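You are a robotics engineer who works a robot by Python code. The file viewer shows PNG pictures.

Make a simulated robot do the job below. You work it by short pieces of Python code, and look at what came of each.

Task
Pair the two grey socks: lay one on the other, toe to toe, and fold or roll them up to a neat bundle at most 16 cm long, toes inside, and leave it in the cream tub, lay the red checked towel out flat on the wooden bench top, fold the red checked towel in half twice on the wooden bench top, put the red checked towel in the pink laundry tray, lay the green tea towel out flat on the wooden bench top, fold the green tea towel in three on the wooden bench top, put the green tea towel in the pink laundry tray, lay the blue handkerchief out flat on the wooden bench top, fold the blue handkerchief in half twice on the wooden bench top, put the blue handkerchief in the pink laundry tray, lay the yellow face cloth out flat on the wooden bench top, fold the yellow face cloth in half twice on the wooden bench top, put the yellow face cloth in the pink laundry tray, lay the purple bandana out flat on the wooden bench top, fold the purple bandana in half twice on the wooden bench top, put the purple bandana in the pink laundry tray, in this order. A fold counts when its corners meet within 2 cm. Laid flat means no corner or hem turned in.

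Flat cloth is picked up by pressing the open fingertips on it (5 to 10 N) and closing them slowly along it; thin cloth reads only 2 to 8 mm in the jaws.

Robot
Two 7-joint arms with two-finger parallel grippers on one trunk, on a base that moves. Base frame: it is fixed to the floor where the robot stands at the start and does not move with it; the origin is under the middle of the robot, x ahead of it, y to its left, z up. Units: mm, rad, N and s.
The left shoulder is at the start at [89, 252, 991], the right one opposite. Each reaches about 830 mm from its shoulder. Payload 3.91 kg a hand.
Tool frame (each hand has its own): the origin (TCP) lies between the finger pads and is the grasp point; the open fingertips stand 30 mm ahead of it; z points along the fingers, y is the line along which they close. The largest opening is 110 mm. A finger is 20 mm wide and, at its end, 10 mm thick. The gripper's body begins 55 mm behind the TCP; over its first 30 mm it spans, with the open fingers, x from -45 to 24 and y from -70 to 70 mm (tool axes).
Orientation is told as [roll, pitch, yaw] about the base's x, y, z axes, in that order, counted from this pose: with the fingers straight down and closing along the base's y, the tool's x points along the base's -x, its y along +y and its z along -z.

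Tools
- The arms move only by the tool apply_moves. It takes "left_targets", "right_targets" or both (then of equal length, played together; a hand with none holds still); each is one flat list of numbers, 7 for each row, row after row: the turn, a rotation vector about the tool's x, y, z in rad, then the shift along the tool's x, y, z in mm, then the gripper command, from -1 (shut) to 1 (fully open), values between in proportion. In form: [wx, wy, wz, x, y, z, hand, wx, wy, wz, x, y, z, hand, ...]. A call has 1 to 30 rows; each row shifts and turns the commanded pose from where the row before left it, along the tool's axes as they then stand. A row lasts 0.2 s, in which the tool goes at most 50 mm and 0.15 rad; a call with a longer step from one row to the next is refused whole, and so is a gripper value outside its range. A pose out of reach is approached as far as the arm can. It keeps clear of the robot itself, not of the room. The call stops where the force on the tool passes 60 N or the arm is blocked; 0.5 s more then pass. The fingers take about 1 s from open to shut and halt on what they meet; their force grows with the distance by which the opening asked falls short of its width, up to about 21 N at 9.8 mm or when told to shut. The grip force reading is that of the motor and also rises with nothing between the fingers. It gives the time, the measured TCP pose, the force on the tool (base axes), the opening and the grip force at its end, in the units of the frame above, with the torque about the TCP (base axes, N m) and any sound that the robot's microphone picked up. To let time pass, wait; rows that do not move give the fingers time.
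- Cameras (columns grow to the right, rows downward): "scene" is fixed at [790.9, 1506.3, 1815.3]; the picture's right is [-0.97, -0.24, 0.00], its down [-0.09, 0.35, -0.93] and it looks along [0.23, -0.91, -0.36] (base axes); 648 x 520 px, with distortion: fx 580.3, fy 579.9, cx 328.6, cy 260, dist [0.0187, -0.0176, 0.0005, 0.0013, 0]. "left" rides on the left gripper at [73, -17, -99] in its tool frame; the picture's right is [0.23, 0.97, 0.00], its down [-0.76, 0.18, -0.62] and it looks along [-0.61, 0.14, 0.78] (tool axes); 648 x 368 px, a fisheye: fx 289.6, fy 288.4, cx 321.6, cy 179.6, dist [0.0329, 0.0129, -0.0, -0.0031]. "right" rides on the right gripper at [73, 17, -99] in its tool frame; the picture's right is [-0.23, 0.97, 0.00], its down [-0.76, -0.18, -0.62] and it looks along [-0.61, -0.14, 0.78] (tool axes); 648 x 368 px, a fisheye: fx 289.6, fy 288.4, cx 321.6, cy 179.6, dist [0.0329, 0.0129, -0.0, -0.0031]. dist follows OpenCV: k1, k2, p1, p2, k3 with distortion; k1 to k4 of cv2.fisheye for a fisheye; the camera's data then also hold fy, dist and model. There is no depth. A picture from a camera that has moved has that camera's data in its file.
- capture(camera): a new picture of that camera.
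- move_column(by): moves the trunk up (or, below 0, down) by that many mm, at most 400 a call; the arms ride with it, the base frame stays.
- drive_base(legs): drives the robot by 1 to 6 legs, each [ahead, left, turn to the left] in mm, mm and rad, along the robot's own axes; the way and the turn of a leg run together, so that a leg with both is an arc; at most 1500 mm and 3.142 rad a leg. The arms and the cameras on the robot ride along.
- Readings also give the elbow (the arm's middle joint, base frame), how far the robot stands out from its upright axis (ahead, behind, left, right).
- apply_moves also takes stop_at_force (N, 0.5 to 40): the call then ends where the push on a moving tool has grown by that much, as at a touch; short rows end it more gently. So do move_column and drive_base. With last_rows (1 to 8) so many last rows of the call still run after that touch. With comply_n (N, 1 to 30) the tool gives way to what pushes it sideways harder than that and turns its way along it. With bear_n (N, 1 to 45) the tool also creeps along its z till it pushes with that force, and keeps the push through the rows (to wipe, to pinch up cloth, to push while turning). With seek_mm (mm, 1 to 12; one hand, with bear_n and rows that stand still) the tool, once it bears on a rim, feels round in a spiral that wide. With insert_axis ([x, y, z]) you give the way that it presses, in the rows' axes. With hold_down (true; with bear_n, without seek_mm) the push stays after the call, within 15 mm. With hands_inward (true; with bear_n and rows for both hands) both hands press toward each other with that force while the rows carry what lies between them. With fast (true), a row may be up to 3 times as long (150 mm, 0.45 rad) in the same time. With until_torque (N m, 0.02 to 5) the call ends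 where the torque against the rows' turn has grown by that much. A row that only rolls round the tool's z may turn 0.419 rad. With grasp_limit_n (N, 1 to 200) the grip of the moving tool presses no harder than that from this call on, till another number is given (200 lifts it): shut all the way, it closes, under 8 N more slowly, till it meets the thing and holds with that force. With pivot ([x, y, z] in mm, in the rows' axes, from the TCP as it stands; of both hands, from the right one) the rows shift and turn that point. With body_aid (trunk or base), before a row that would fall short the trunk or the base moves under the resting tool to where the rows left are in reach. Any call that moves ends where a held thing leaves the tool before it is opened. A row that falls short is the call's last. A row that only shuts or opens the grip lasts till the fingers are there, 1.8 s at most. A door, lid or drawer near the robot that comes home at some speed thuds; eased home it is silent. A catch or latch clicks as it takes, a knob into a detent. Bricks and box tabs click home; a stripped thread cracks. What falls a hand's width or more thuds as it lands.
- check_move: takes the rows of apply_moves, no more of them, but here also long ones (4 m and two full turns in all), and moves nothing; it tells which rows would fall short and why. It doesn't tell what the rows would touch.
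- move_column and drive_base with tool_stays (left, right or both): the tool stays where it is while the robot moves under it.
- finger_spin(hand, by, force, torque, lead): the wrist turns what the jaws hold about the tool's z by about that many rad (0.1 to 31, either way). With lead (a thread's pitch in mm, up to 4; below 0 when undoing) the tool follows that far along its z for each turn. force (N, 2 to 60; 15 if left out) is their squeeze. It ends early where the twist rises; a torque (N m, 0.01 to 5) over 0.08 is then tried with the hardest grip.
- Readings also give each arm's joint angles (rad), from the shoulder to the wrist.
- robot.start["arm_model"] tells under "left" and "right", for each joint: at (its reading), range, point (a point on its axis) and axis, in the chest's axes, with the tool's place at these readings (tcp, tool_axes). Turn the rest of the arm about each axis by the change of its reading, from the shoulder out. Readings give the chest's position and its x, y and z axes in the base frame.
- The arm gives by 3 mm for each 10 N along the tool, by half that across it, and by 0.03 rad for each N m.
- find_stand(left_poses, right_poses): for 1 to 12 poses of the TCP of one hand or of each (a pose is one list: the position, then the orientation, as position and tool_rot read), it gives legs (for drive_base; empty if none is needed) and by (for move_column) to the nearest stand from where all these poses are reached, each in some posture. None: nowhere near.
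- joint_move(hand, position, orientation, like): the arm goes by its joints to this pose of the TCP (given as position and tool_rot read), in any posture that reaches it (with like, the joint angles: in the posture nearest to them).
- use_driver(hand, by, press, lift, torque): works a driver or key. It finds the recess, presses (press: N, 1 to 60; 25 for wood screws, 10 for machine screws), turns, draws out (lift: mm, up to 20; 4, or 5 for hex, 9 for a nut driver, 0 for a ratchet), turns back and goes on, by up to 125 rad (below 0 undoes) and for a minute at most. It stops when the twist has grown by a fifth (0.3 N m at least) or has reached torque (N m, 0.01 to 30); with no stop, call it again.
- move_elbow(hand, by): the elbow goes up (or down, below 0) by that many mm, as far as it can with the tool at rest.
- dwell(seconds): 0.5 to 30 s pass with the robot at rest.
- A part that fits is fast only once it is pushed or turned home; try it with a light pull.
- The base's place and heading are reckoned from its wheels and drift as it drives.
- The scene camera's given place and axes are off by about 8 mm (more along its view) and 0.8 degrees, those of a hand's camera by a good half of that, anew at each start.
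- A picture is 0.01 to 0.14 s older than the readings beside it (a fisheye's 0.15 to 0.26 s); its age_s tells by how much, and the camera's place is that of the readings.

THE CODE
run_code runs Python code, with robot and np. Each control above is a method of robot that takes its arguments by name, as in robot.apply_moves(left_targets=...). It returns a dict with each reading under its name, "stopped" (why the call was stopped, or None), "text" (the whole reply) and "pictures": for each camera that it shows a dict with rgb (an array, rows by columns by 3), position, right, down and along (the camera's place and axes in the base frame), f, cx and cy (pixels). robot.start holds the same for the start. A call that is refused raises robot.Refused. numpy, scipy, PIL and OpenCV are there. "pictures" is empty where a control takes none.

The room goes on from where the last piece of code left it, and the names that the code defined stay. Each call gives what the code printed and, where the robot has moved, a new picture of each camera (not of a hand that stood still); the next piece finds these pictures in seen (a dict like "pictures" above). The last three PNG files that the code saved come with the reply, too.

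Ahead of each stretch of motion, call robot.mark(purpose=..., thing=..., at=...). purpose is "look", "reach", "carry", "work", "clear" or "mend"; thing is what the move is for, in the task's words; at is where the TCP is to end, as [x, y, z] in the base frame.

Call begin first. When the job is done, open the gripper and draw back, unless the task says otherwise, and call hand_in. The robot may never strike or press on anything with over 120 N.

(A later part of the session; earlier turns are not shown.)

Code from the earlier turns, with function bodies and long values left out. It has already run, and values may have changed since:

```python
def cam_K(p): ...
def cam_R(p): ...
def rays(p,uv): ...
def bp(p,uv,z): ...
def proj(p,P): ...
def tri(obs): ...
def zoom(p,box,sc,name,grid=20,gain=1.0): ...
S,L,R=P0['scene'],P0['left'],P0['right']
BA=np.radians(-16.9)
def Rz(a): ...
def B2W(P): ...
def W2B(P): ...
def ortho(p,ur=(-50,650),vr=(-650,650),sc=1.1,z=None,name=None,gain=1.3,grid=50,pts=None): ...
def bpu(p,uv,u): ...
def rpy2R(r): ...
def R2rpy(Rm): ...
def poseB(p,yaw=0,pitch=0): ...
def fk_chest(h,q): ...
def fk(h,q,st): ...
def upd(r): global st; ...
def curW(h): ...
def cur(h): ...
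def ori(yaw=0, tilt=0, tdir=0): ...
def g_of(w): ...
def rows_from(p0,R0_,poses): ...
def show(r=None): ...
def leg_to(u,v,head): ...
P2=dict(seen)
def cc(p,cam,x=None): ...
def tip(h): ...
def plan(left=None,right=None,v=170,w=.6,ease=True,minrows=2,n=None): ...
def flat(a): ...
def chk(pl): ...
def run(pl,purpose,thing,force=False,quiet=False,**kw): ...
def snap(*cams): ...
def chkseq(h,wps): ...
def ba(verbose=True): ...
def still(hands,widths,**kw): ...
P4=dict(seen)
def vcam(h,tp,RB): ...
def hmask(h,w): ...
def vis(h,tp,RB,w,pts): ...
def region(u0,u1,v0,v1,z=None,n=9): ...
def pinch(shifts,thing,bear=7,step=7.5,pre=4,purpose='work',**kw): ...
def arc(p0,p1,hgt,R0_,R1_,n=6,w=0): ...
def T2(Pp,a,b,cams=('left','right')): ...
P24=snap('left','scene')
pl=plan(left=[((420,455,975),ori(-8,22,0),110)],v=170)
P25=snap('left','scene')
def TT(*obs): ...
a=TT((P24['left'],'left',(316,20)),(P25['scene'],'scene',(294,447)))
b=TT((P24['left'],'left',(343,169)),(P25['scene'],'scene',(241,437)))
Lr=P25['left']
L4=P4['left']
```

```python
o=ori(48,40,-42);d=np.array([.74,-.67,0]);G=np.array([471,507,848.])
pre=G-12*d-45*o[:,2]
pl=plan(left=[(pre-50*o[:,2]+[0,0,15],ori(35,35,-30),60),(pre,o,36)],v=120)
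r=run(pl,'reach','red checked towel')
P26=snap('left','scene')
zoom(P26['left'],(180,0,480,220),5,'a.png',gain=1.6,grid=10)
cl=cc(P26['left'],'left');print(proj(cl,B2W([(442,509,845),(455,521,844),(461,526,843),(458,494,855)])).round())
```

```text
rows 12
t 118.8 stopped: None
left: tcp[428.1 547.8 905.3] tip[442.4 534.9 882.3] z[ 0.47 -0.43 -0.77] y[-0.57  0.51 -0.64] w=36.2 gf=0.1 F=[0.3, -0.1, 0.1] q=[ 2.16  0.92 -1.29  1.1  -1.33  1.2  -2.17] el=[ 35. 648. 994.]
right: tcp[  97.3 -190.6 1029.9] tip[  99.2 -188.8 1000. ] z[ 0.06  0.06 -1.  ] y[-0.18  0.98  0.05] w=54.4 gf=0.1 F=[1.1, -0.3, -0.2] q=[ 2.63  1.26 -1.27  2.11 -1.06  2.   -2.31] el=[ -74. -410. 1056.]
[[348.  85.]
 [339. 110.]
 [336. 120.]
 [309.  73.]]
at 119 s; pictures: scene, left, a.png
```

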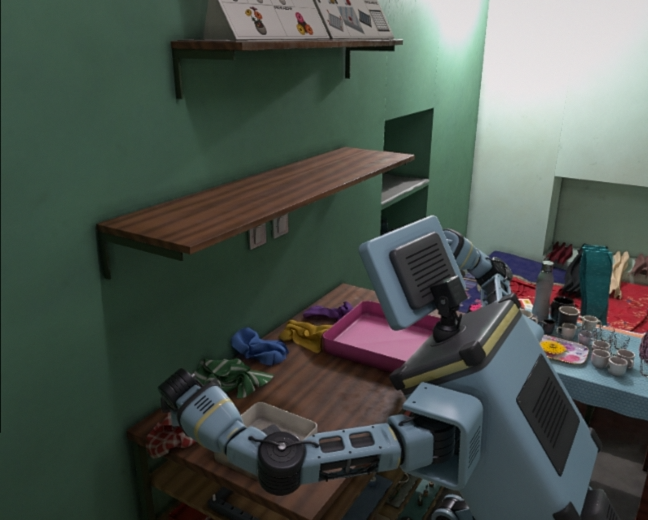

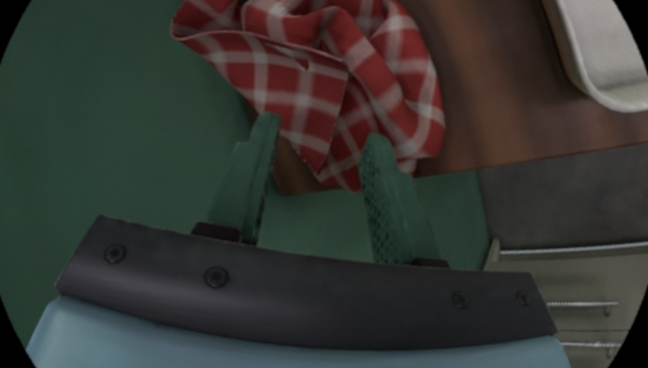

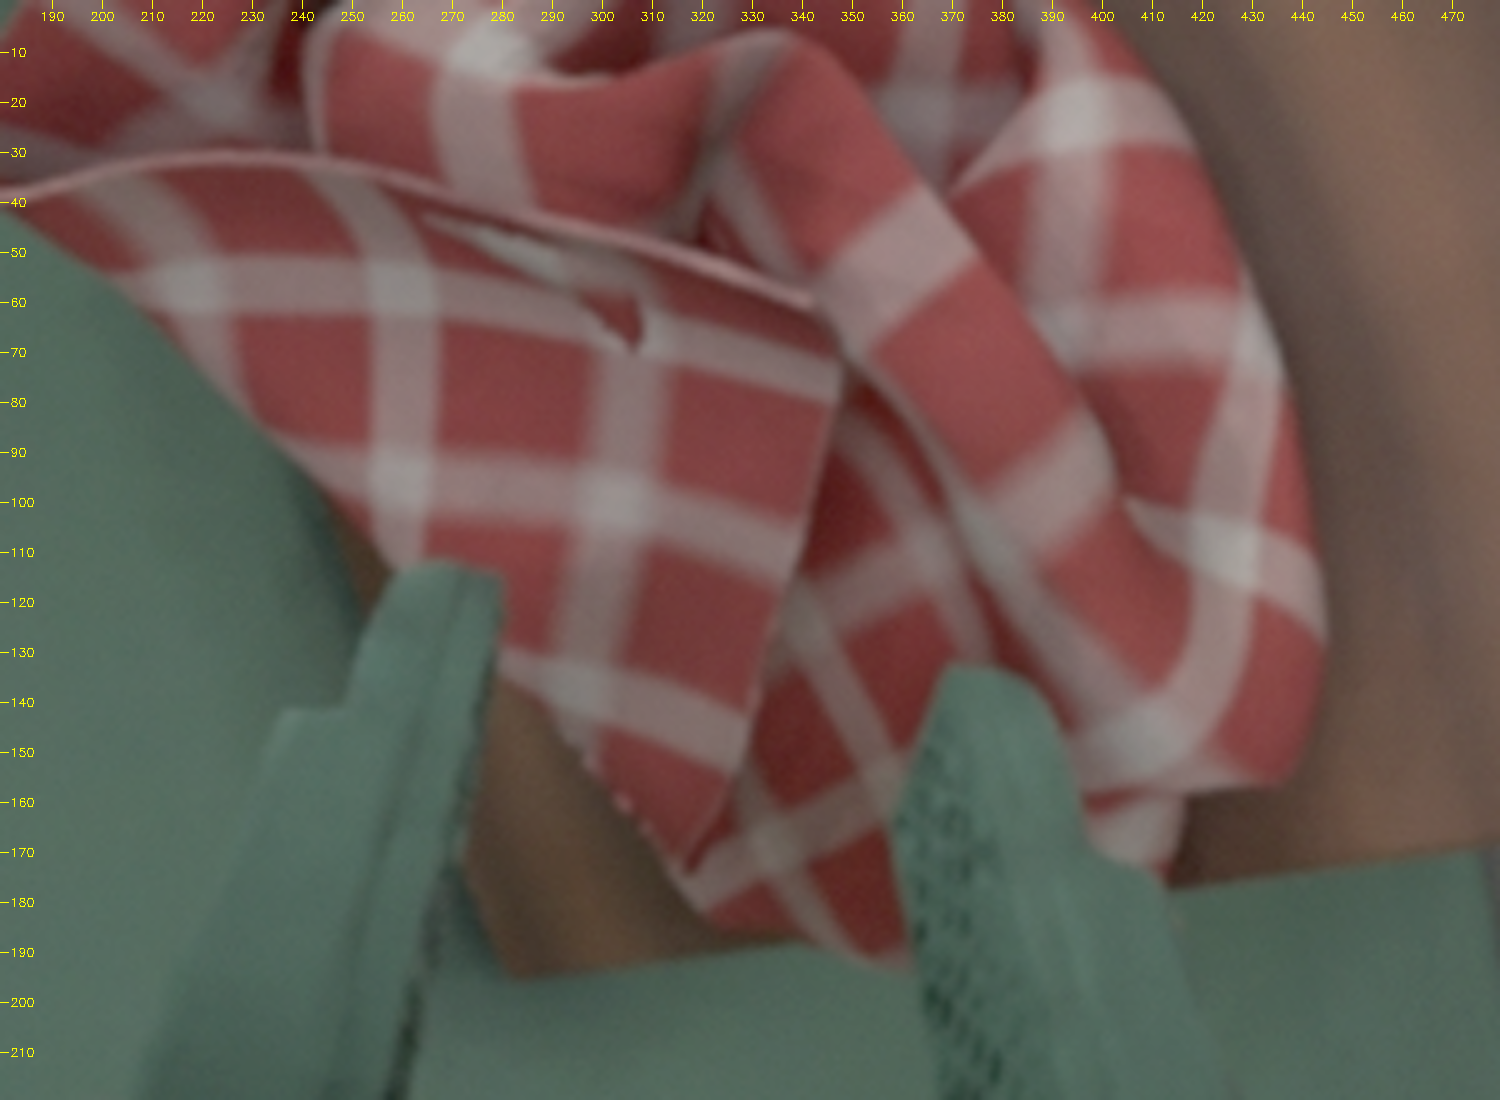

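```python
L6=P26['left']
for n,a,b,c in [('x3',(303,102),(378,79),(180,416)),('x2',(260,95),(362,105),(177,405)),('x1',(259,57),(344,90),(188,403)),('x4',(297,138),(395,95),(168.5,417)),('ha2',(338,110),(398,60),(181,422.5)),('ha3',(328,148),(413,78),(169,424)),('ha1',(347,76),(386,44),(190,421))]:
    print(n,TT((L6,'left',a),(Lr,'left',b)),TT((L6,'left',a),(Lr,'left',b),(S,'scene',c)))
```

```text
x3 (array([475., 508., 853.]), [1.9, 1.9]) (array([481., 509., 847.]), [2.2, 2.5, 1.1])
x2 (array([492., 495., 872.]), [2.8, 2.8]) (array([501., 495., 864.]), [4.2, 2.7, 1.7])
x1 (array([472., 476., 877.]), [1.4, 1.4]) (array([480., 476., 869.]), [3.3, 2.1, 1.9])
x4 (array([493., 529., 853.]), [2.1, 2.1]) (array([499., 531., 847.]), [3.1, 1.8, 1.5])
ha2 (array([451., 521., 854.]), [1.8, 1.8]) (array([460., 524., 841.]), [3.7, 2.2, 1.7])
ha3 (array([471., 542., 850.]), [1.8, 1.8]) (array([482., 545., 840.]), [3.7, 1.8, 3.0])
ha1 (array([433., 506., 859.]), [1.5, 1.5]) (array([443., 507., 844.]), [4.4, 2.6, 2.0])
at 119 s; pictures: none, as the robot has not moved
```

```python
G=np.array([467,502,851.])
r=run(plan(left=[(G-13*d+[0,0,-1],o,36),(G,o,36)],v=60),'reach','red checked towel',quiet=True)
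P27=snap('left')
def shut(hands,thing,purpose='work',n=1):
    robot.mark(purpose=purpose,thing=thing,at=flat(curW(hands[0])[0]));return still(hands,[0]*n)
r=shut(['left'],'red checked towel')
zoom(P27['left'],(200,20,460,220),4,'a.png',gain=1.6,grid=10)
zoom(snap('left')['left'],(200,20,460,220),4,'b.png',gain=1.6,grid=10)
```

```text
t 125.8 stopped: None
left: tcp[452.  513.2 875.1] tip[466.4 500.1 852.2] z[ 0.48 -0.43 -0.76] y[-0.57  0.51 -0.65] w=1.9 gf=1.6 F=[-0.6, -0.1, 0.1] q=[ 2.11  0.82 -1.29  1.04 -1.35  1.12 -2.17] el=[ 60. 626. 981.]
right: tcp[  97.3 -190.6 1029.9] tip[  99.2 -188.8 1000. ] z[ 0.06  0.06 -1.  ] y[-0.18  0.98  0.05] w=54.4 gf=0.0 F=[0.0, -0.2, 0.2] q=[ 2.63  1.26 -1.27  2.11 -1.06  2.   -2.31] el=[ -74. -410. 1056.]
at 126 s; pictures: scene, left, a.png, b.png
```

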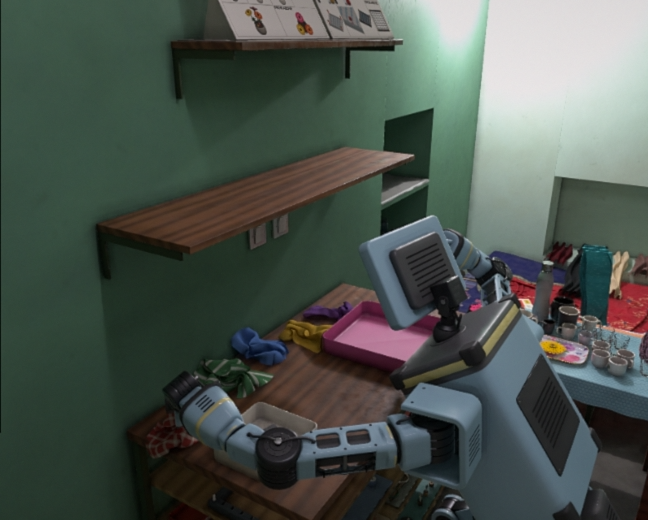

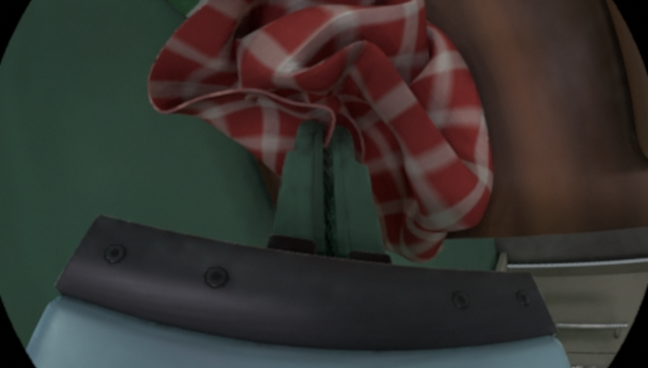

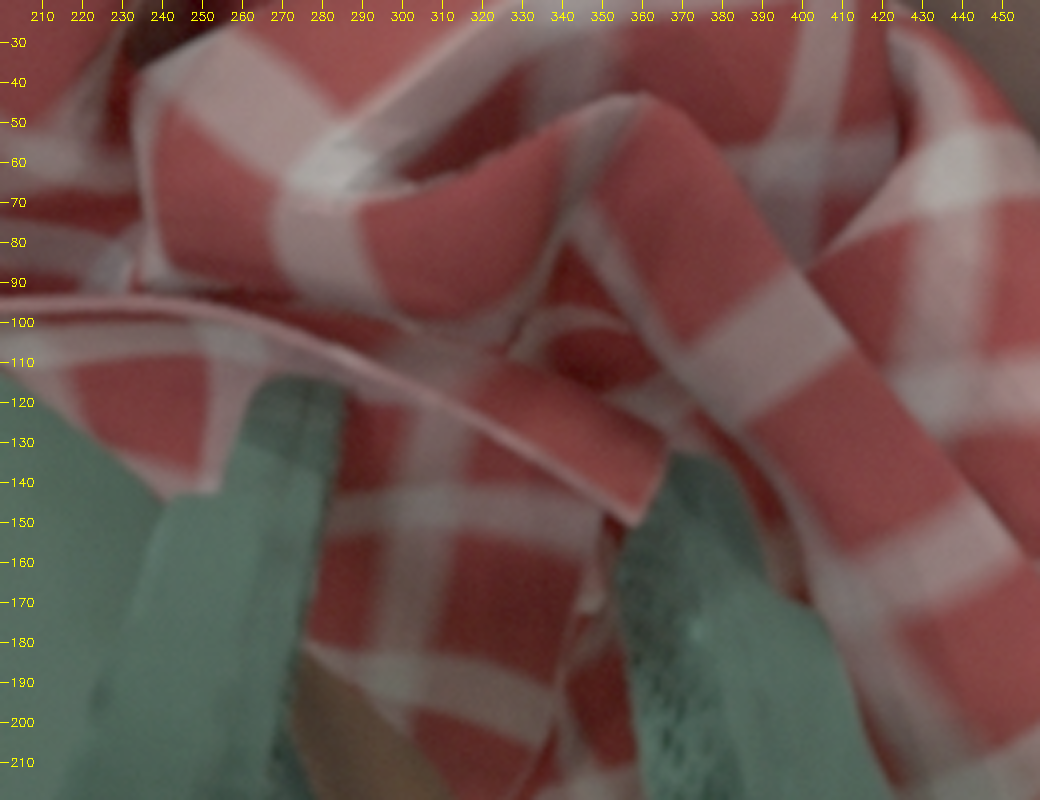

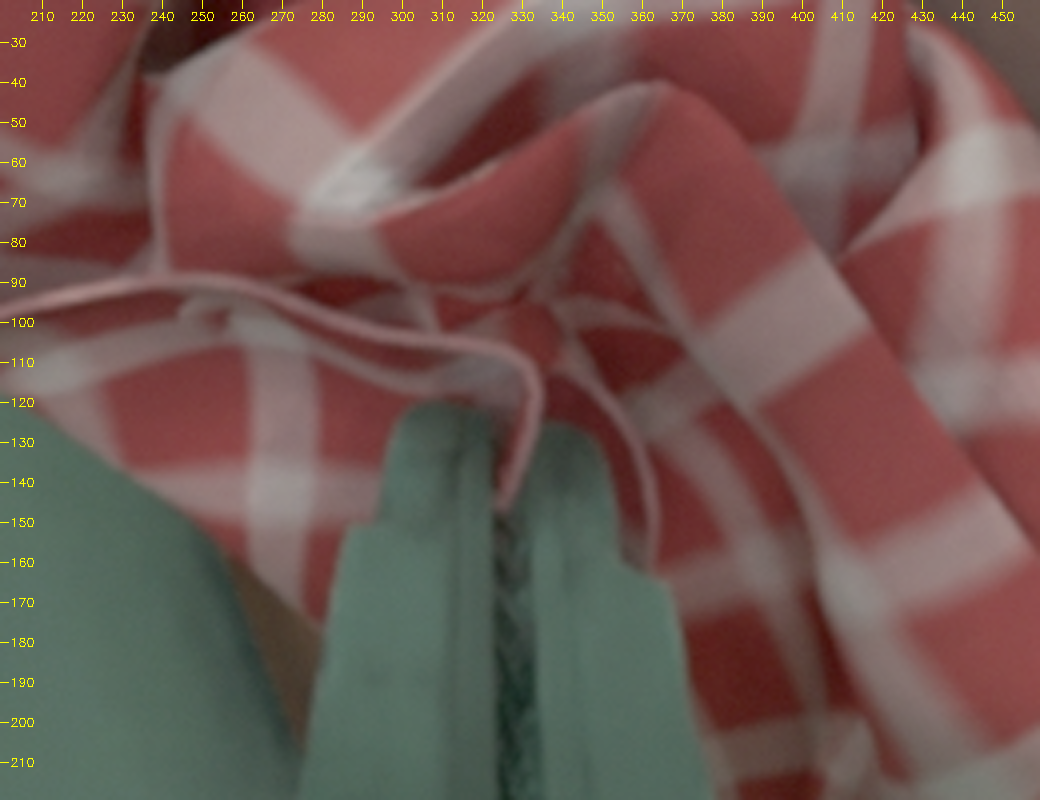

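```python
hp=W2B(np.array([bp(P2['scene'],uv,z)[0] for uv,z in[((360,247),1300)]]))
def bpv(p,uv,v):
    d=rays(p,uv)@Rz(BA); o=W2B(p['position']); t=(v-o[1])/d[:,1]; return o+d*t[:,None]
print('head left face',bpv(cc(S,'scene'),[(360,247),(432,217),(395,330),(462,300),(392,378),(440,455)],260).round())
Lw=[((455,495,930),ori(55,42,-42),0),((420,470,1080),ori(75,55,-42)),((350,380,1190),ori(100,65,-45)),((260,240,1220),ori(115,68,-55))]
pl=plan(left=Lw,v=150);print(pl['N'],chk(pl))
reg=np.array([(u,v,z) for u in(200,260,320) for v in(180,240,300) for z in np.linspace(810,1200,8)]);out=[]
for u in(100,180,260):
  for v in(-190,-120):
    for z in(1000,1080):
      for yaw in(-135,-90,-45,0):
        for t,td in((50,90),(70,90),(85,90),(50,60),(70,60),(85,60)):
          out.append((vis('right',(u,v,z),ori(yaw,t,td),110,reg).mean(),u,v,z,yaw,t,td))
np.set_printoptions(suppress=True,linewidth=160)
out.sort(reverse=True);print(np.round(out[:20],2))
```

```text
head left face [[  75.  260. 1334.]
 [-101.  260. 1438.]
 [ -27.  260. 1138.]
 [-185.  260. 1259.]
 [ -25.  260. 1001.]
 [-166.  260.  824.]]
21 every row is in reach
[[   1.    180.   -190.   1080.      0.     85.     90.  ]
 [   1.    180.   -190.   1080.      0.     70.     90.  ]
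 [   1.    180.   -190.   1000.      0.     85.     90.  ]
 [   1.    180.   -190.   1000.      0.     70.     90.  ]
 [   1.    180.   -190.   1000.      0.     50.     90.  ]
 [   1.    100.   -190.   1080.      0.     85.     90.  ]
 [   0.99  180.   -120.   1000.      0.     85.     90.  ]
 [   0.99  180.   -120.   1000.      0.     70.     90.  ]
 [   0.99  180.   -190.   1080.      0.     50.     90.  ]
 [   0.97  260.   -190.   1080.   -135.     85.     60.  ]
 [   0.97  180.   -120.   1080.      0.     85.     90.  ]
 [   0.97  180.   -120.   1000.      0.     50.     90.  ]
 [   0.96  260.   -120.   1080.   -135.     85.     60.  ]
 [   0.96  180.   -120.   1080.      0.     70.     90.  ]
 [   0.96  180.   -120.   1080.      0.     50.     90.  ]
 [   0.96  100.   -120.   1080.      0.     85.     90.  ]
 [   0.94  100.   -120.   1080.    -45.     85.     90.  ]
 [   0.93  100.   -190.   1080.    -45.     85.     90.  ]
 [   0.93  100.   -190.   1000.      0.     85.     90.  ]
 [   0.9   100.   -190.   1080.      0.     70.     90.  ]]
at 126 s; pictures: scene
```

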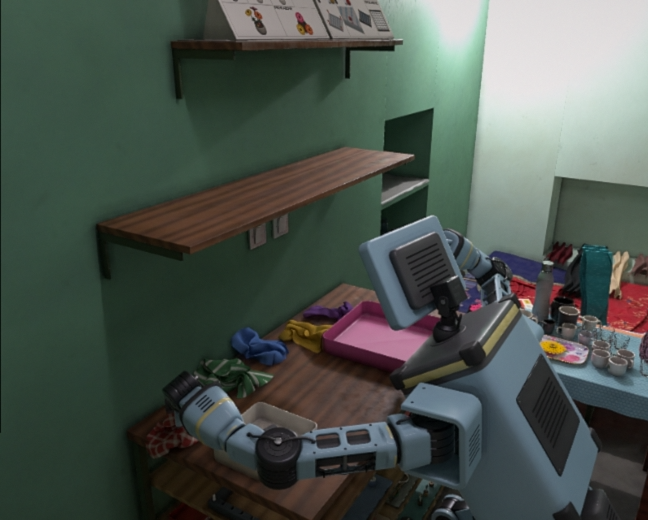

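```python
pl=plan(left=[((455,495,930),ori(55,42,-42),0),((430,470,1070),ori(75,56,-42)),((405,440,1190),ori(100,70,-45))],v=150)
r=run(pl,'carry','red checked towel')
P28=snap('left','scene')
zoom(P28['scene'],(130,230,330,480),5,'a.png',gain=1.5,grid=20)
```

```text
rows 14
t 129.1 stopped: None
left: tcp[ 383.9  459.4 1200.9] tip[ 403.9  439.6 1190.6] z[ 0.67 -0.66 -0.34] y[-0.72 -0.44 -0.54] w=2.2 gf=2.5 F=[0.2, -0.4, -0.1] q=[ 2.48  0.9  -1.13  1.25 -1.18  1.1  -0.96] el=[  25.  647. 1073.]
right: tcp[  97.3 -190.6 1029.9] tip[  99.2 -188.8 1000. ] z[ 0.06  0.06 -1.  ] y[-0.18  0.98  0.05] w=54.4 gf=0.1 F=[0.5, -0.8, -0.4] q=[ 2.62  1.26 -1.27  2.12 -1.06  1.99 -2.31] el=[ -73. -413. 1055.]
at 129 s; pictures: scene, left, a.png
```

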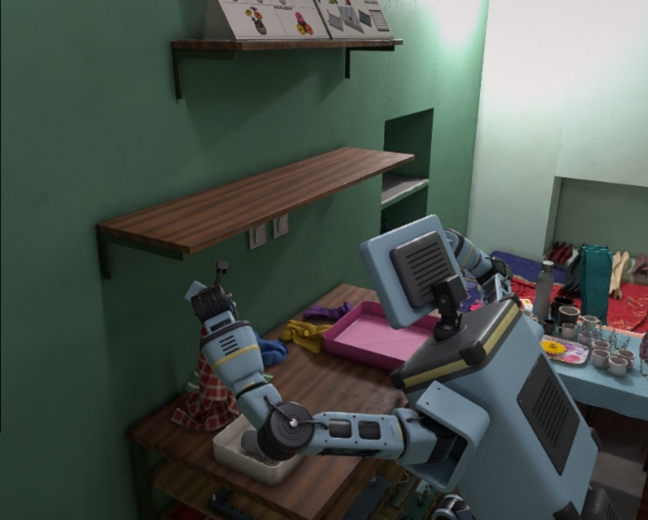

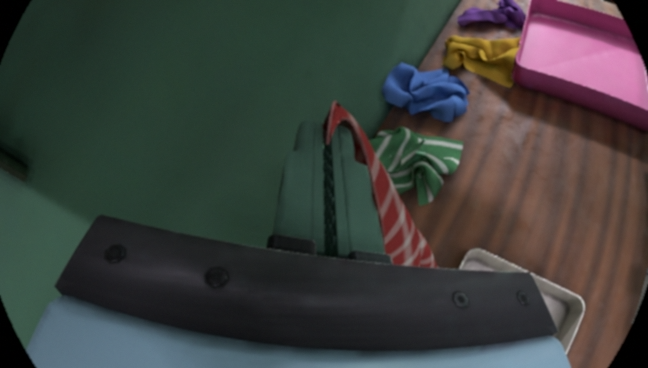

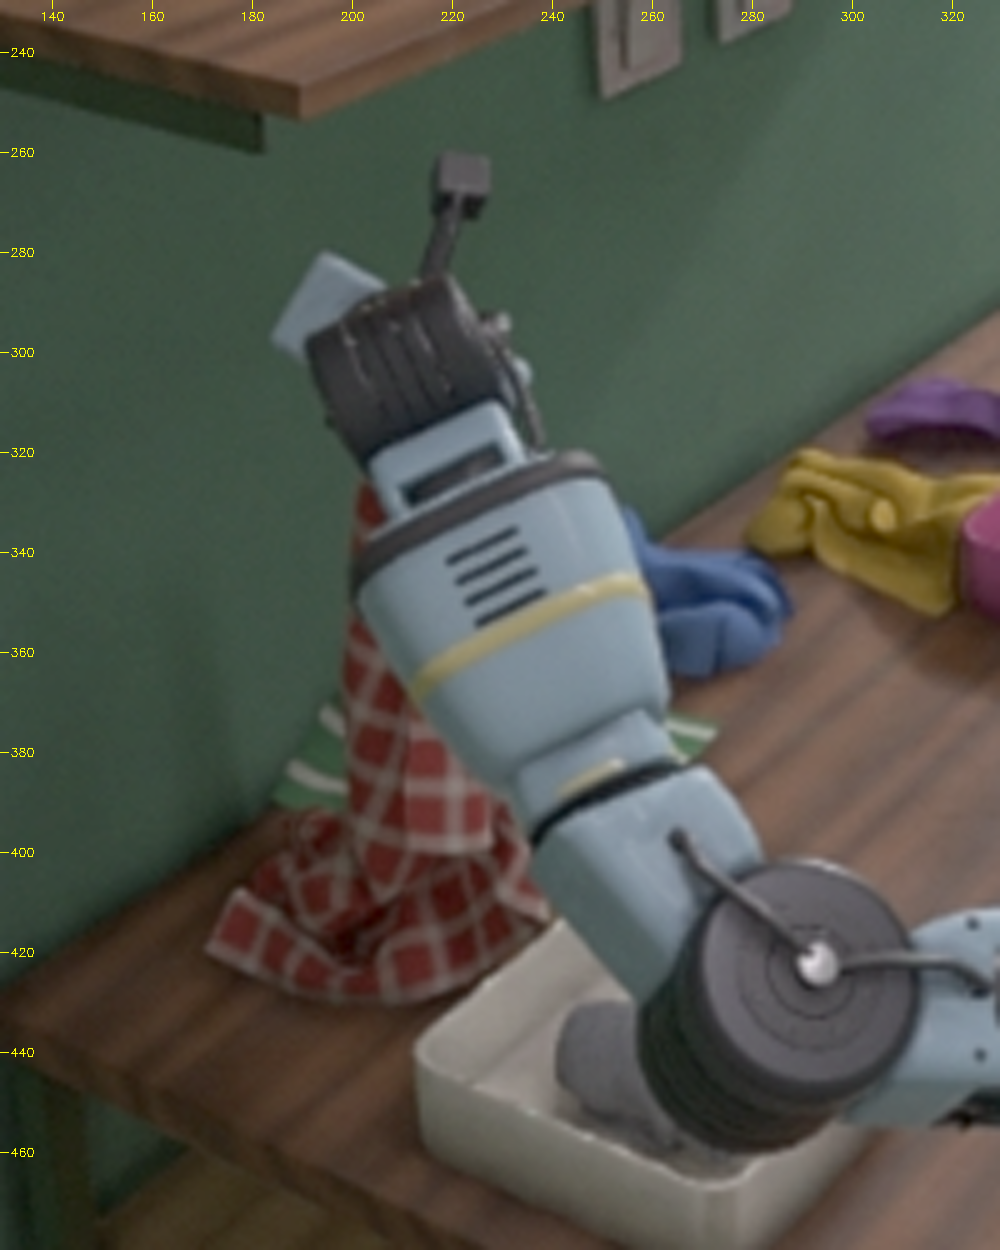

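```python
Sc=cc(S,'scene');z=bpu(Sc,[(96,224),(345,146.5)],612);print(z.round(),W2B(bp(Sc,[(190,247),(414,154)],z[0,2])).round(),bpu(Sc,[(190,253)],300).round())
Lw=[((390,380,1245),ori(100,82,-45),0),((345,290,1258),ori(105,86,-50)),((250,220,1290),ori(110,86,-55))]
Rw=[((130,-185,1010),ori(5,30,85),80),((160,-178,1020),ori(0,55,90),100),((180,-170,1030),ori(0,72,90),110)]
pl=plan(left=Lw,right=Rw,v=120);print(pl['N'],chk(pl))
```

```text
[[ 612.  584. 1388.]
 [ 612. -593. 1390.]] [[ 311.  582. 1388.]
 [ 320. -606. 1388.]] [[ 300.  594. 1381.]]
15 every row is in reach
at 131 s; pictures: scene
```

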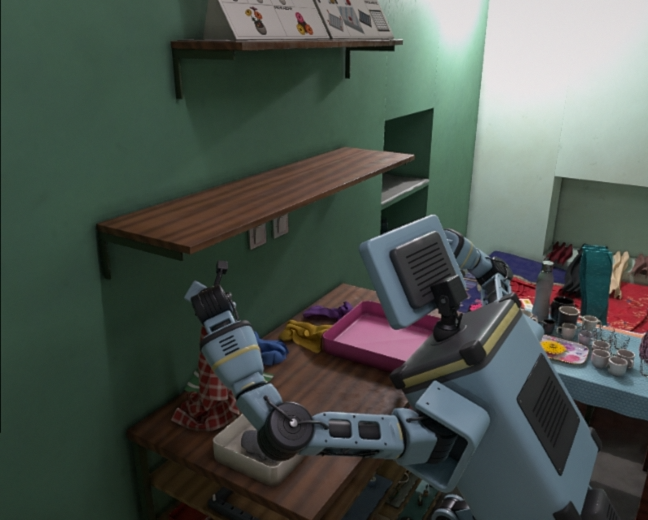

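```python
r=run(pl,'carry','red checked towel',grasp_limit_n=20)
P29=snap('left','right','scene')
zoom(P29['scene'],(220,220,420,460),5,'a.png',gain=1.5,grid=20)
def rotzoom(p,box,sc,name,k=1,gain=1.4):
    zoom(p,box,sc,name,grid=20,gain=gain)
zoom(P29['right'],(0,0,648,260),2.4,'b.png',gain=1.4)
```

```text
rows 15
t 133.9 stopped: None
left: tcp[ 234.7  245.6 1290.7] tip[ 251.8  221.1 1288.5] z[ 0.57 -0.82 -0.07] y[-0.8  -0.54 -0.26] w=0.2 gf=16.5 F=[-0.2, -0.2, 0.1] q=[ 2.7   0.82 -1.2   1.81 -1.4   0.7   0.1 ] el=[  19.  629. 1122.]
right: tcp[ 178.7 -197.2 1037.8] tip[ 178.7 -168.6 1028.5] z[-0.    0.95 -0.31] y[0.   0.31 0.95] w=108.5 gf=0.1 F=[-0.6, 0.2, -0.2] q=[ 2.2   1.43 -1.26  1.69 -0.35  1.42 -2.76] el=[-111. -427. 1002.]
at 134 s; pictures: scene, right, left, a.png, b.png
```

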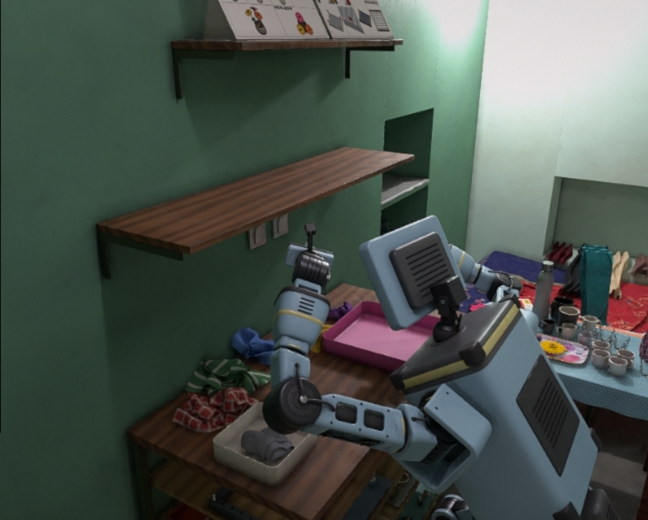

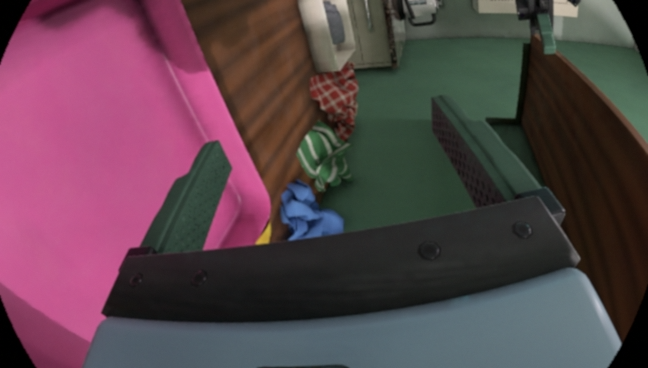

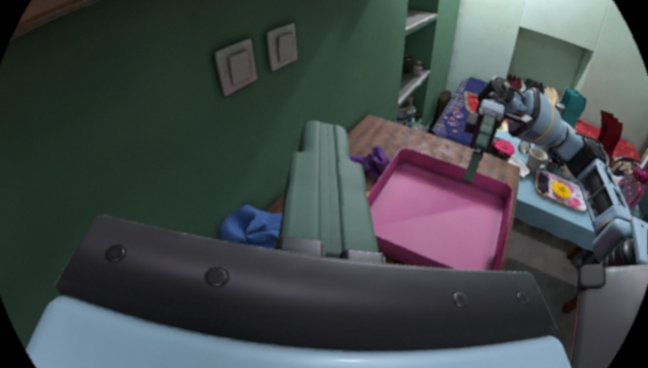

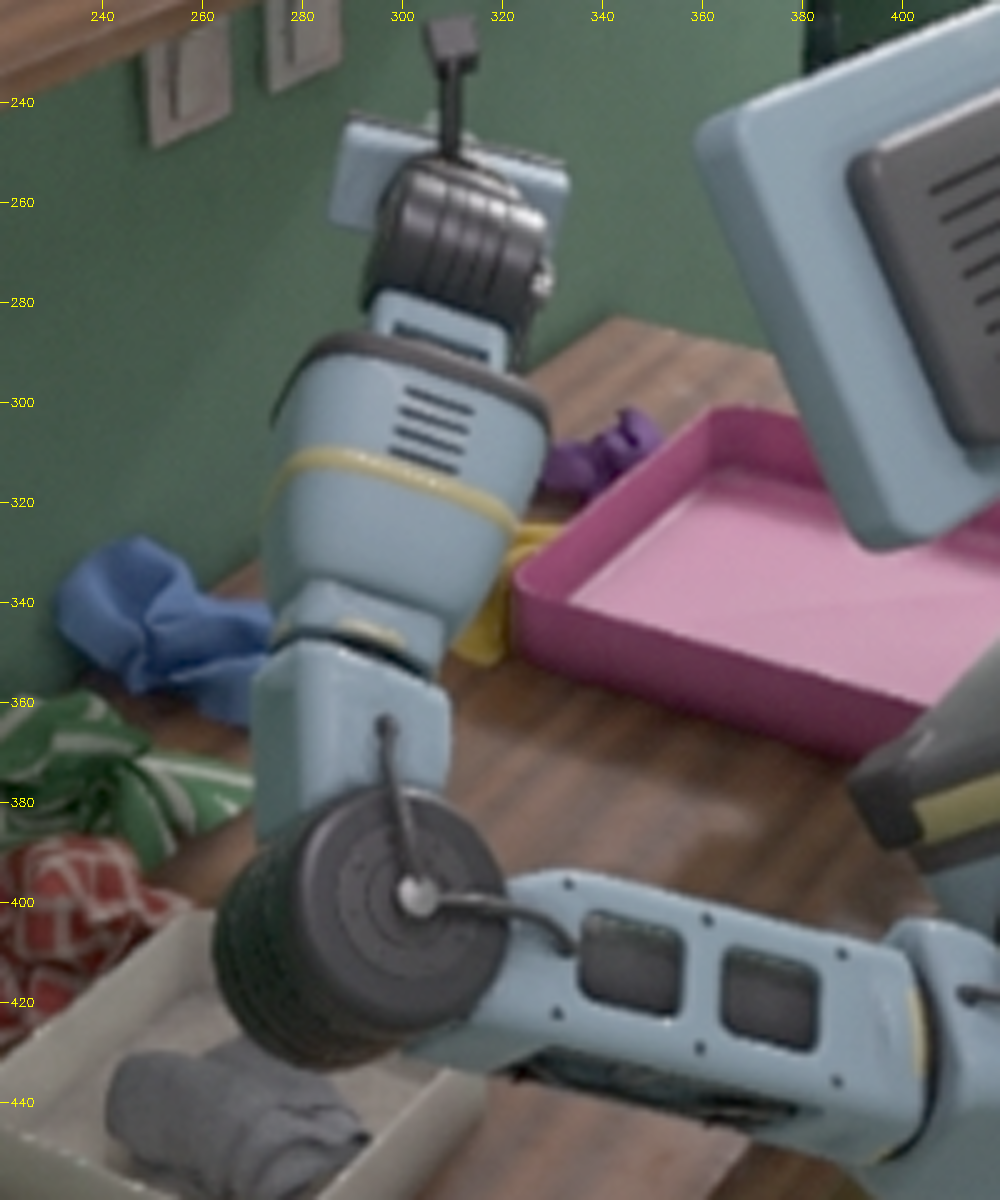

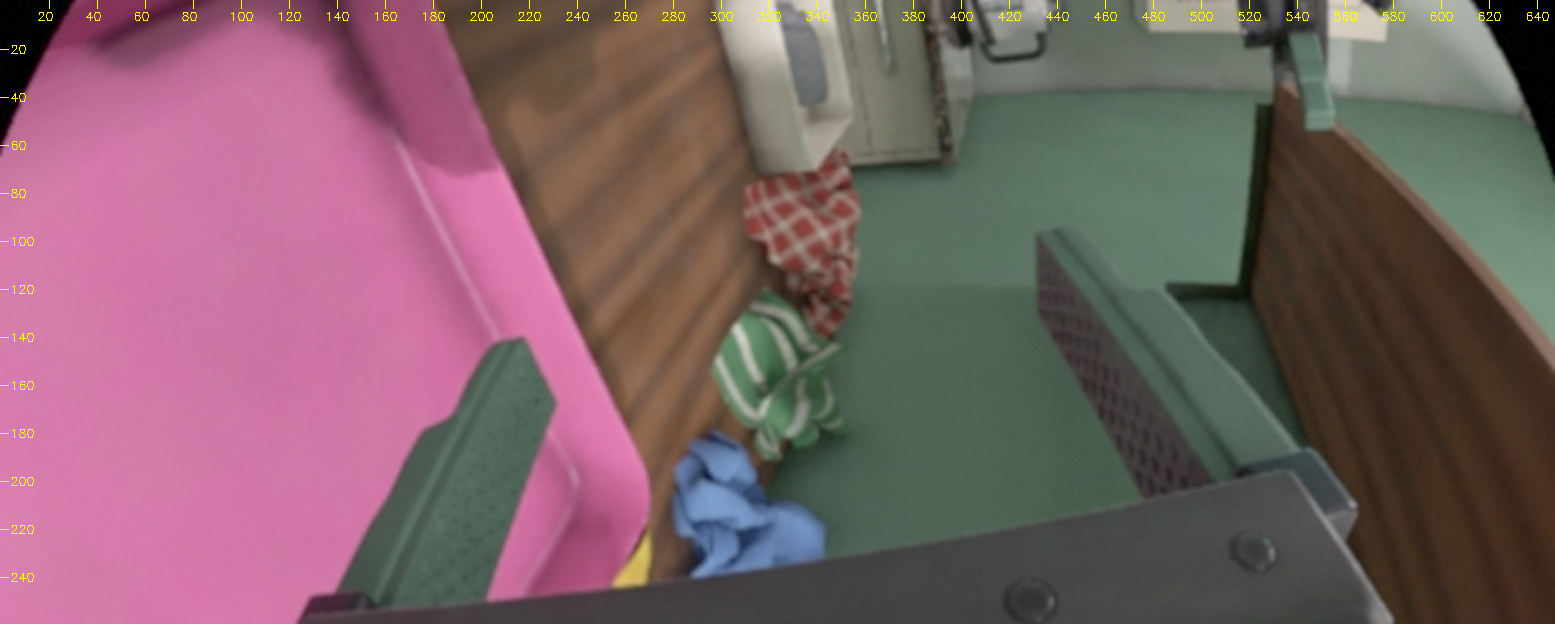

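```python
pl=plan(left=[((300,340,1130),ori(60,45,-30),70),((345,425,985),ori(10,10,0),110)],v=190,w=.7)
r=run(pl,'mend','red checked towel')
P30=snap('left','right','scene')
zoom(P30['left'],(170,0,480,240),4.5,'a.png',gain=1.6,grid=10);zoom(P30['right'],(295,50,375,150),10,'b.png',gain=1.5,grid=10);zoom(P29['scene'],(165,375,270,440),11,'c.png',gain=1.5,grid=10)
```

```text
rows 19
t 138.1 stopped: None
left: tcp[ 338.8  423.8 1013.4] tip[344.  423.8 983.8] z[ 0.17  0.   -0.99] y[-0.17  0.98 -0.03] w=109.1 gf=0.1 F=[0.7, 0.0, -0.3] q=[ 2.53  0.68 -1.46  1.35 -1.5   1.8  -2.29] el=[  71.  591. 1089.]
right: tcp[ 178.6 -197.1 1038. ] tip[ 178.6 -168.6 1028.7] z[-0.    0.95 -0.31] y[0.   0.31 0.95] w=108.5 gf=0.0 F=[0.4, -0.2, 0.4] q=[ 2.2   1.43 -1.26  1.69 -0.35  1.42 -2.76] el=[-111. -427. 1002.]
at 138 s; pictures: scene, left, a.png, b.png, c.png
```

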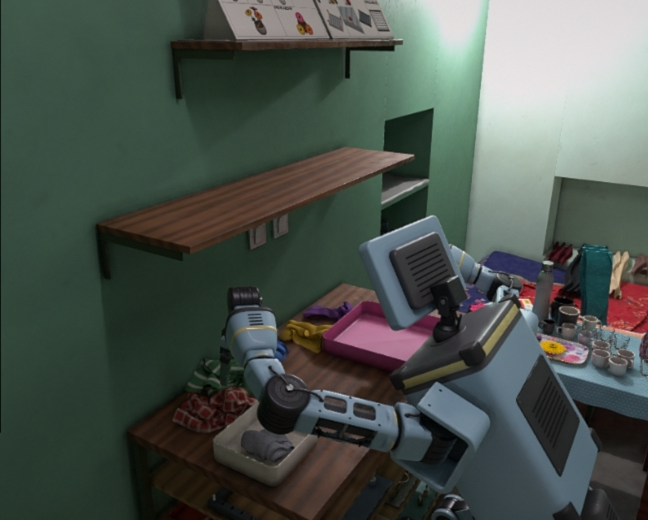

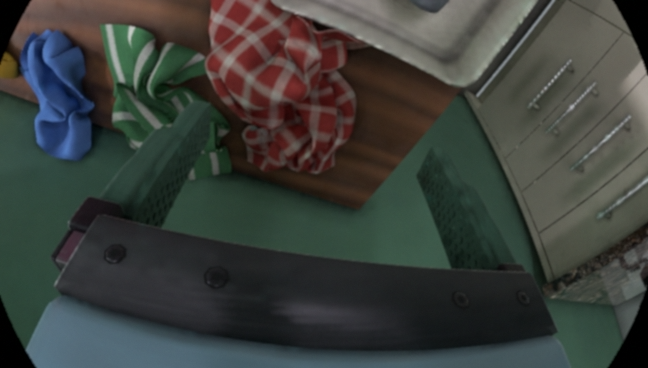

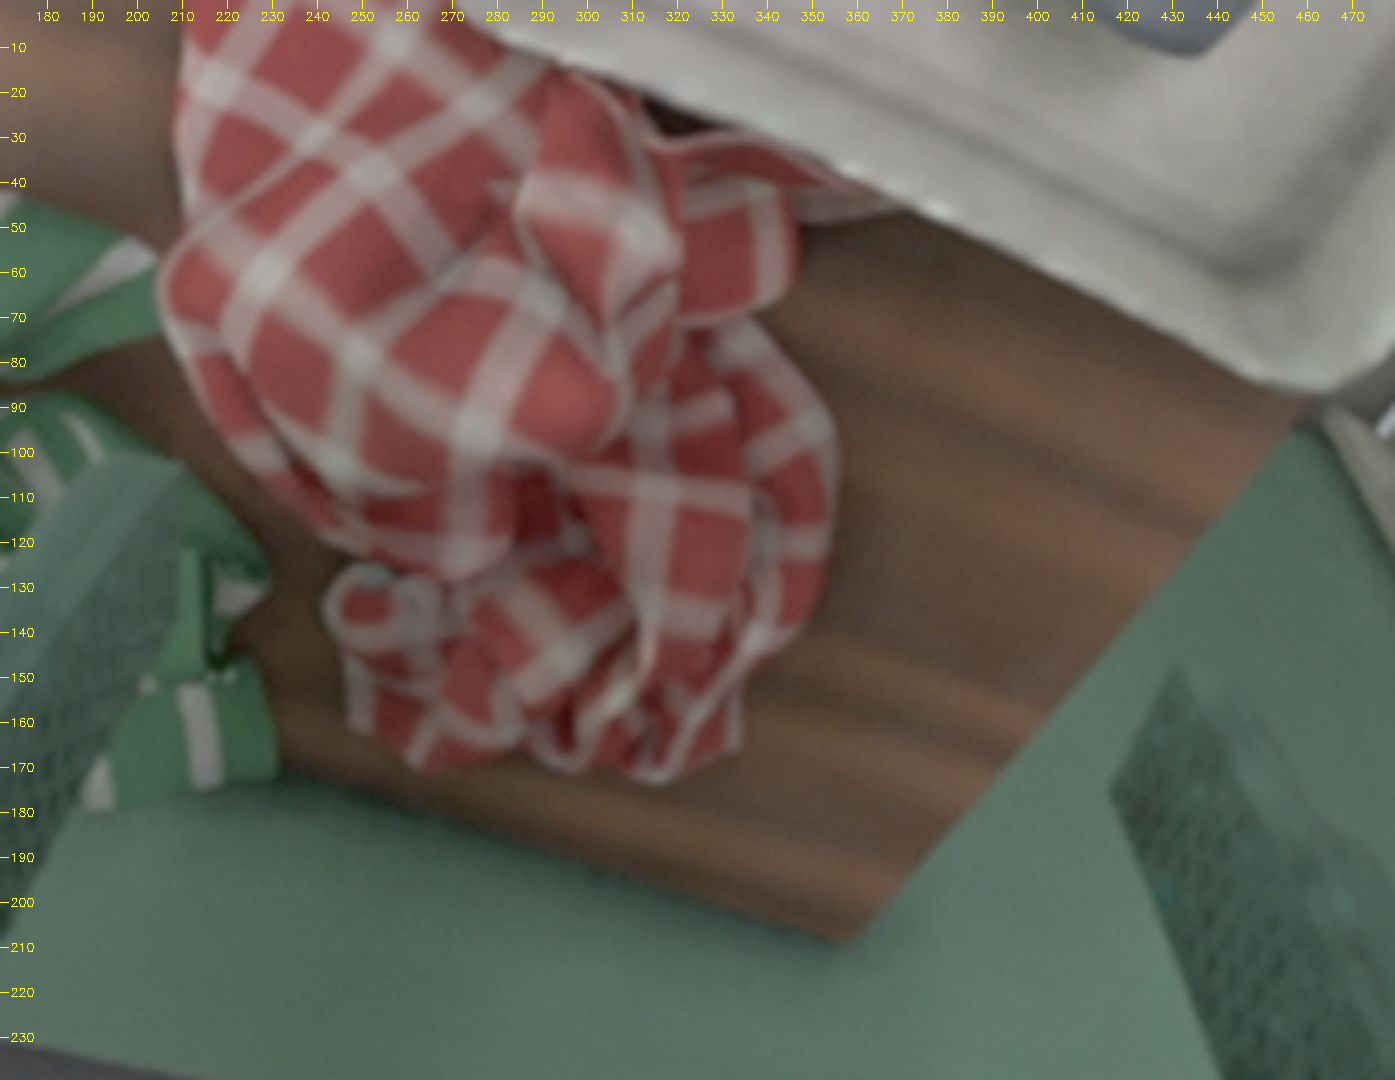

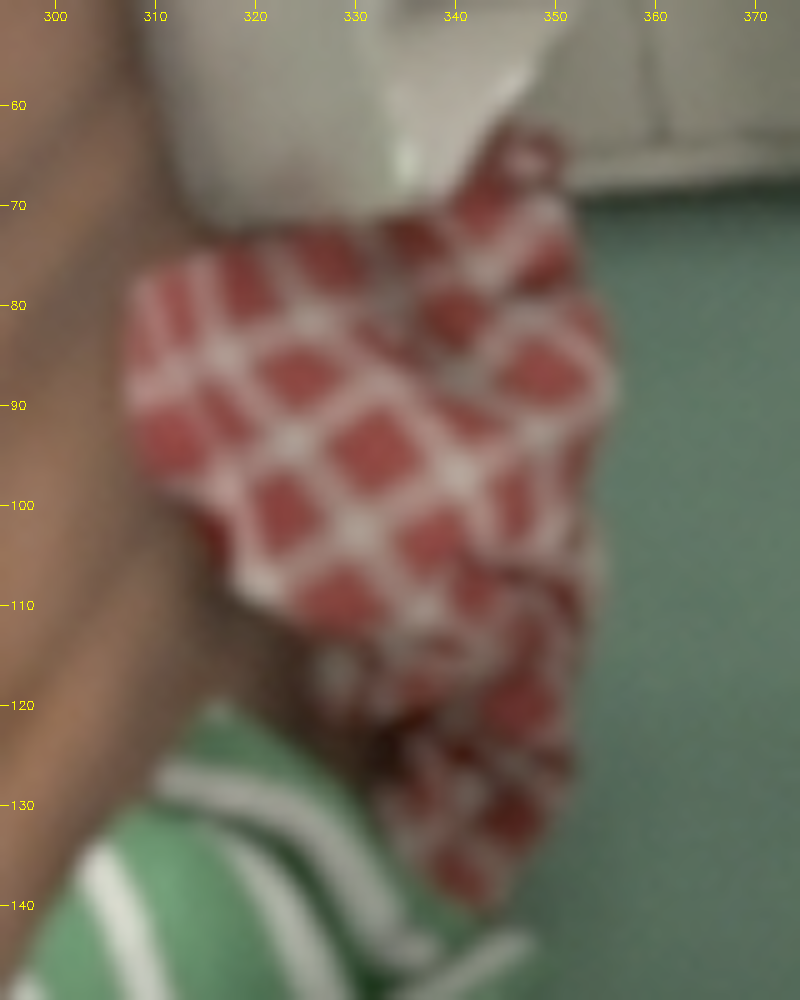

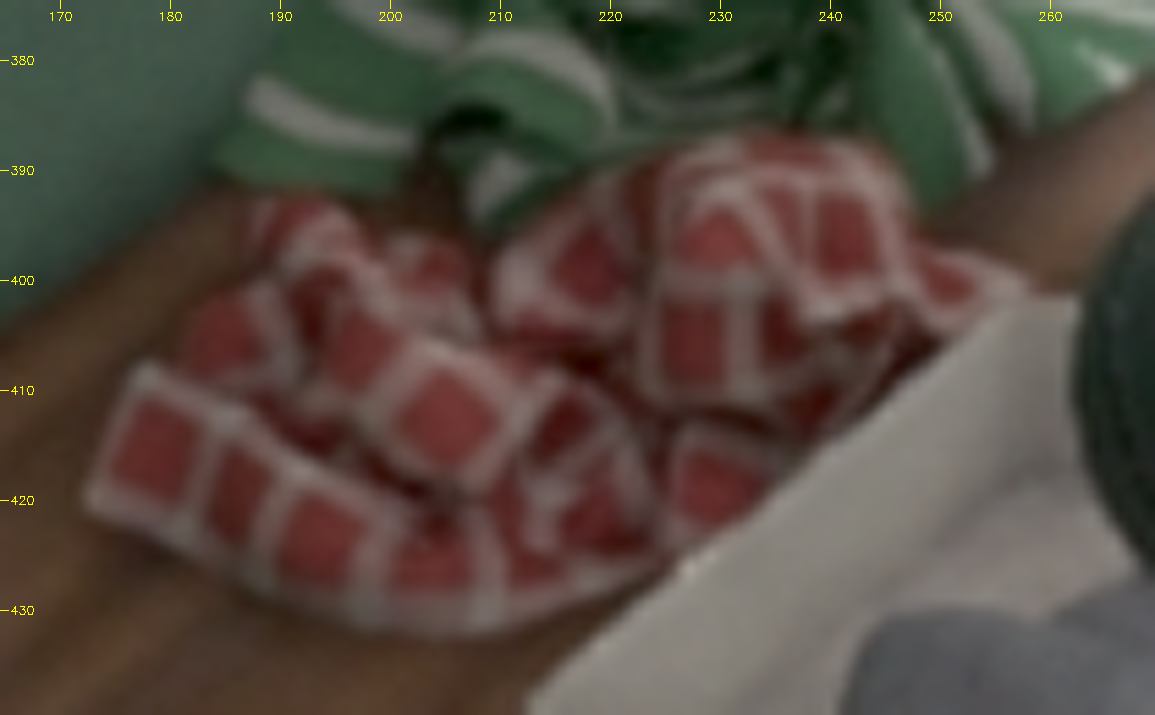

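```python
L0_,S9,R0_=P30['left'],P29['scene'],P30['right']
for n,a,b in [('cand1',(336,108),(206,419)),('cand1 x',(314,108),(212,410)),('cand1 e',(330,138),(196,411)),('cand1 y',(313,135),(202,405)),('cand2',(320,60),(238,403)),('cand2x',(313,50),(245,401)),('far',(333,166),(172,420)),('far2',(315,172),(177,408)),('roll',(346,50),(226,424))]:
    print(n,TT((L0_,'left',a),(S9,'scene',b)))
ortho(cc(L0_,'left'),ur=(300,600),vr=(280,580),sc=4,z=840,name='a.png',gain=1.6);
```

```text
cand1 (array([425., 465., 826.]), [4.3, 4.3])
cand1 x (array([425., 440., 840.]), [3.8, 3.8])
cand1 e (array([455., 470., 843.]), [4.7, 4.7])
cand1 y (array([452., 449., 852.]), [4.3, 4.3])
cand2 (array([350., 420., 881.]), [0.6, 0.6])
cand2x (array([338., 409., 888.]), [3.0, 3.0])
far (array([521., 502., 811.]), [1.6, 1.6])
far2 (array([523., 478., 833.]), [3.1, 3.1])
roll (array([363., 448., 823.]), [8.1, 8.1])
at 138 s; pictures: a.png
```

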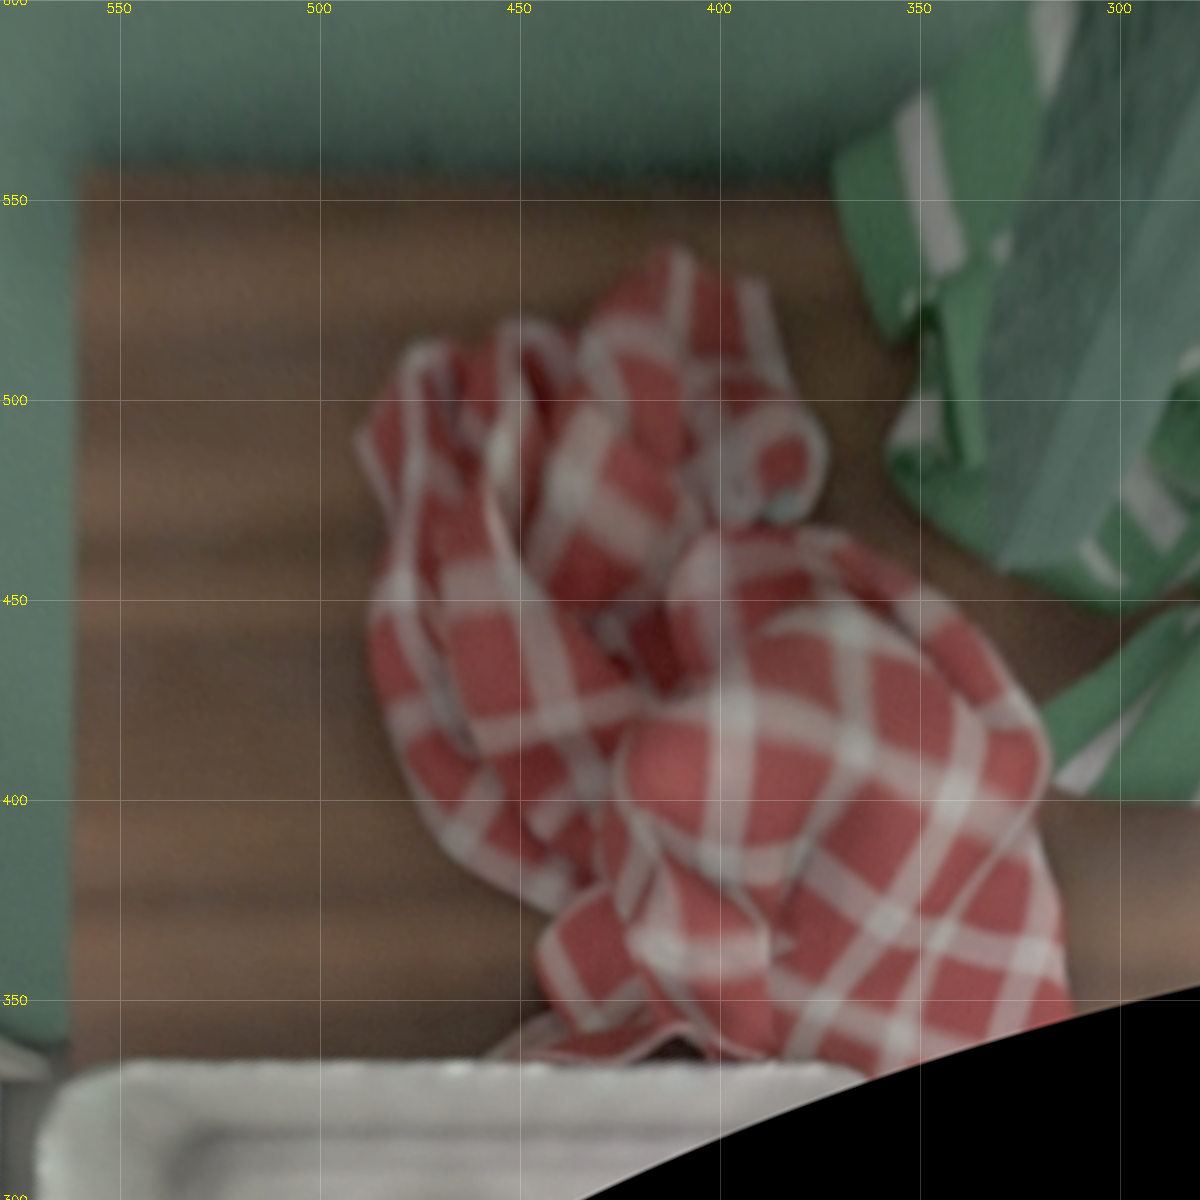

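```python
o=ori(48,40,-42);d=np.array([.74,-.67,0]);G=np.array([443,447,838.])
pre=G-12*d-55*o[:,2]
r=run(plan(left=[(pre-30*o[:,2]+[0,0,20],ori(35,30,-35),60),(pre,o,36)],v=130),'mend','red checked towel')
P31=snap('left','scene')
zoom(P31['left'],(180,0,480,220),5,'a.png',gain=1.6,grid=10)
cl=cc(P31['left'],'left');print(proj(cl,B2W([(422,465,828),(425,440,840),(455,470,843),(452,449,852),(521,502,811)])).round())
```

```text
rows 10
t 140.5 stopped: None
left: tcp[394.9 492.4 903. ] tip[409.3 479.6 880. ] z[ 0.48 -0.43 -0.77] y[-0.57  0.51 -0.64] w=36.1 gf=0.1 F=[-0.1, -0.1, -0.5] q=[ 2.17  1.   -1.35  1.42 -1.39  1.1  -1.93] el=[ 15. 665. 992.]
right: tcp[ 178.7 -197.  1038. ] tip[ 178.7 -168.4 1028.7] z[-0.    0.95 -0.31] y[0.   0.31 0.95] w=108.5 gf=0.1 F=[0.9, 0.1, -0.1] q=[ 2.21  1.43 -1.26  1.68 -0.35  1.42 -2.76] el=[-111. -429.  998.]
[[349. 105.]
 [321.  72.]
 [302. 129.]
 [285. 102.]
 [290. 169.]]
at 140 s; pictures: scene, left, a.png
```

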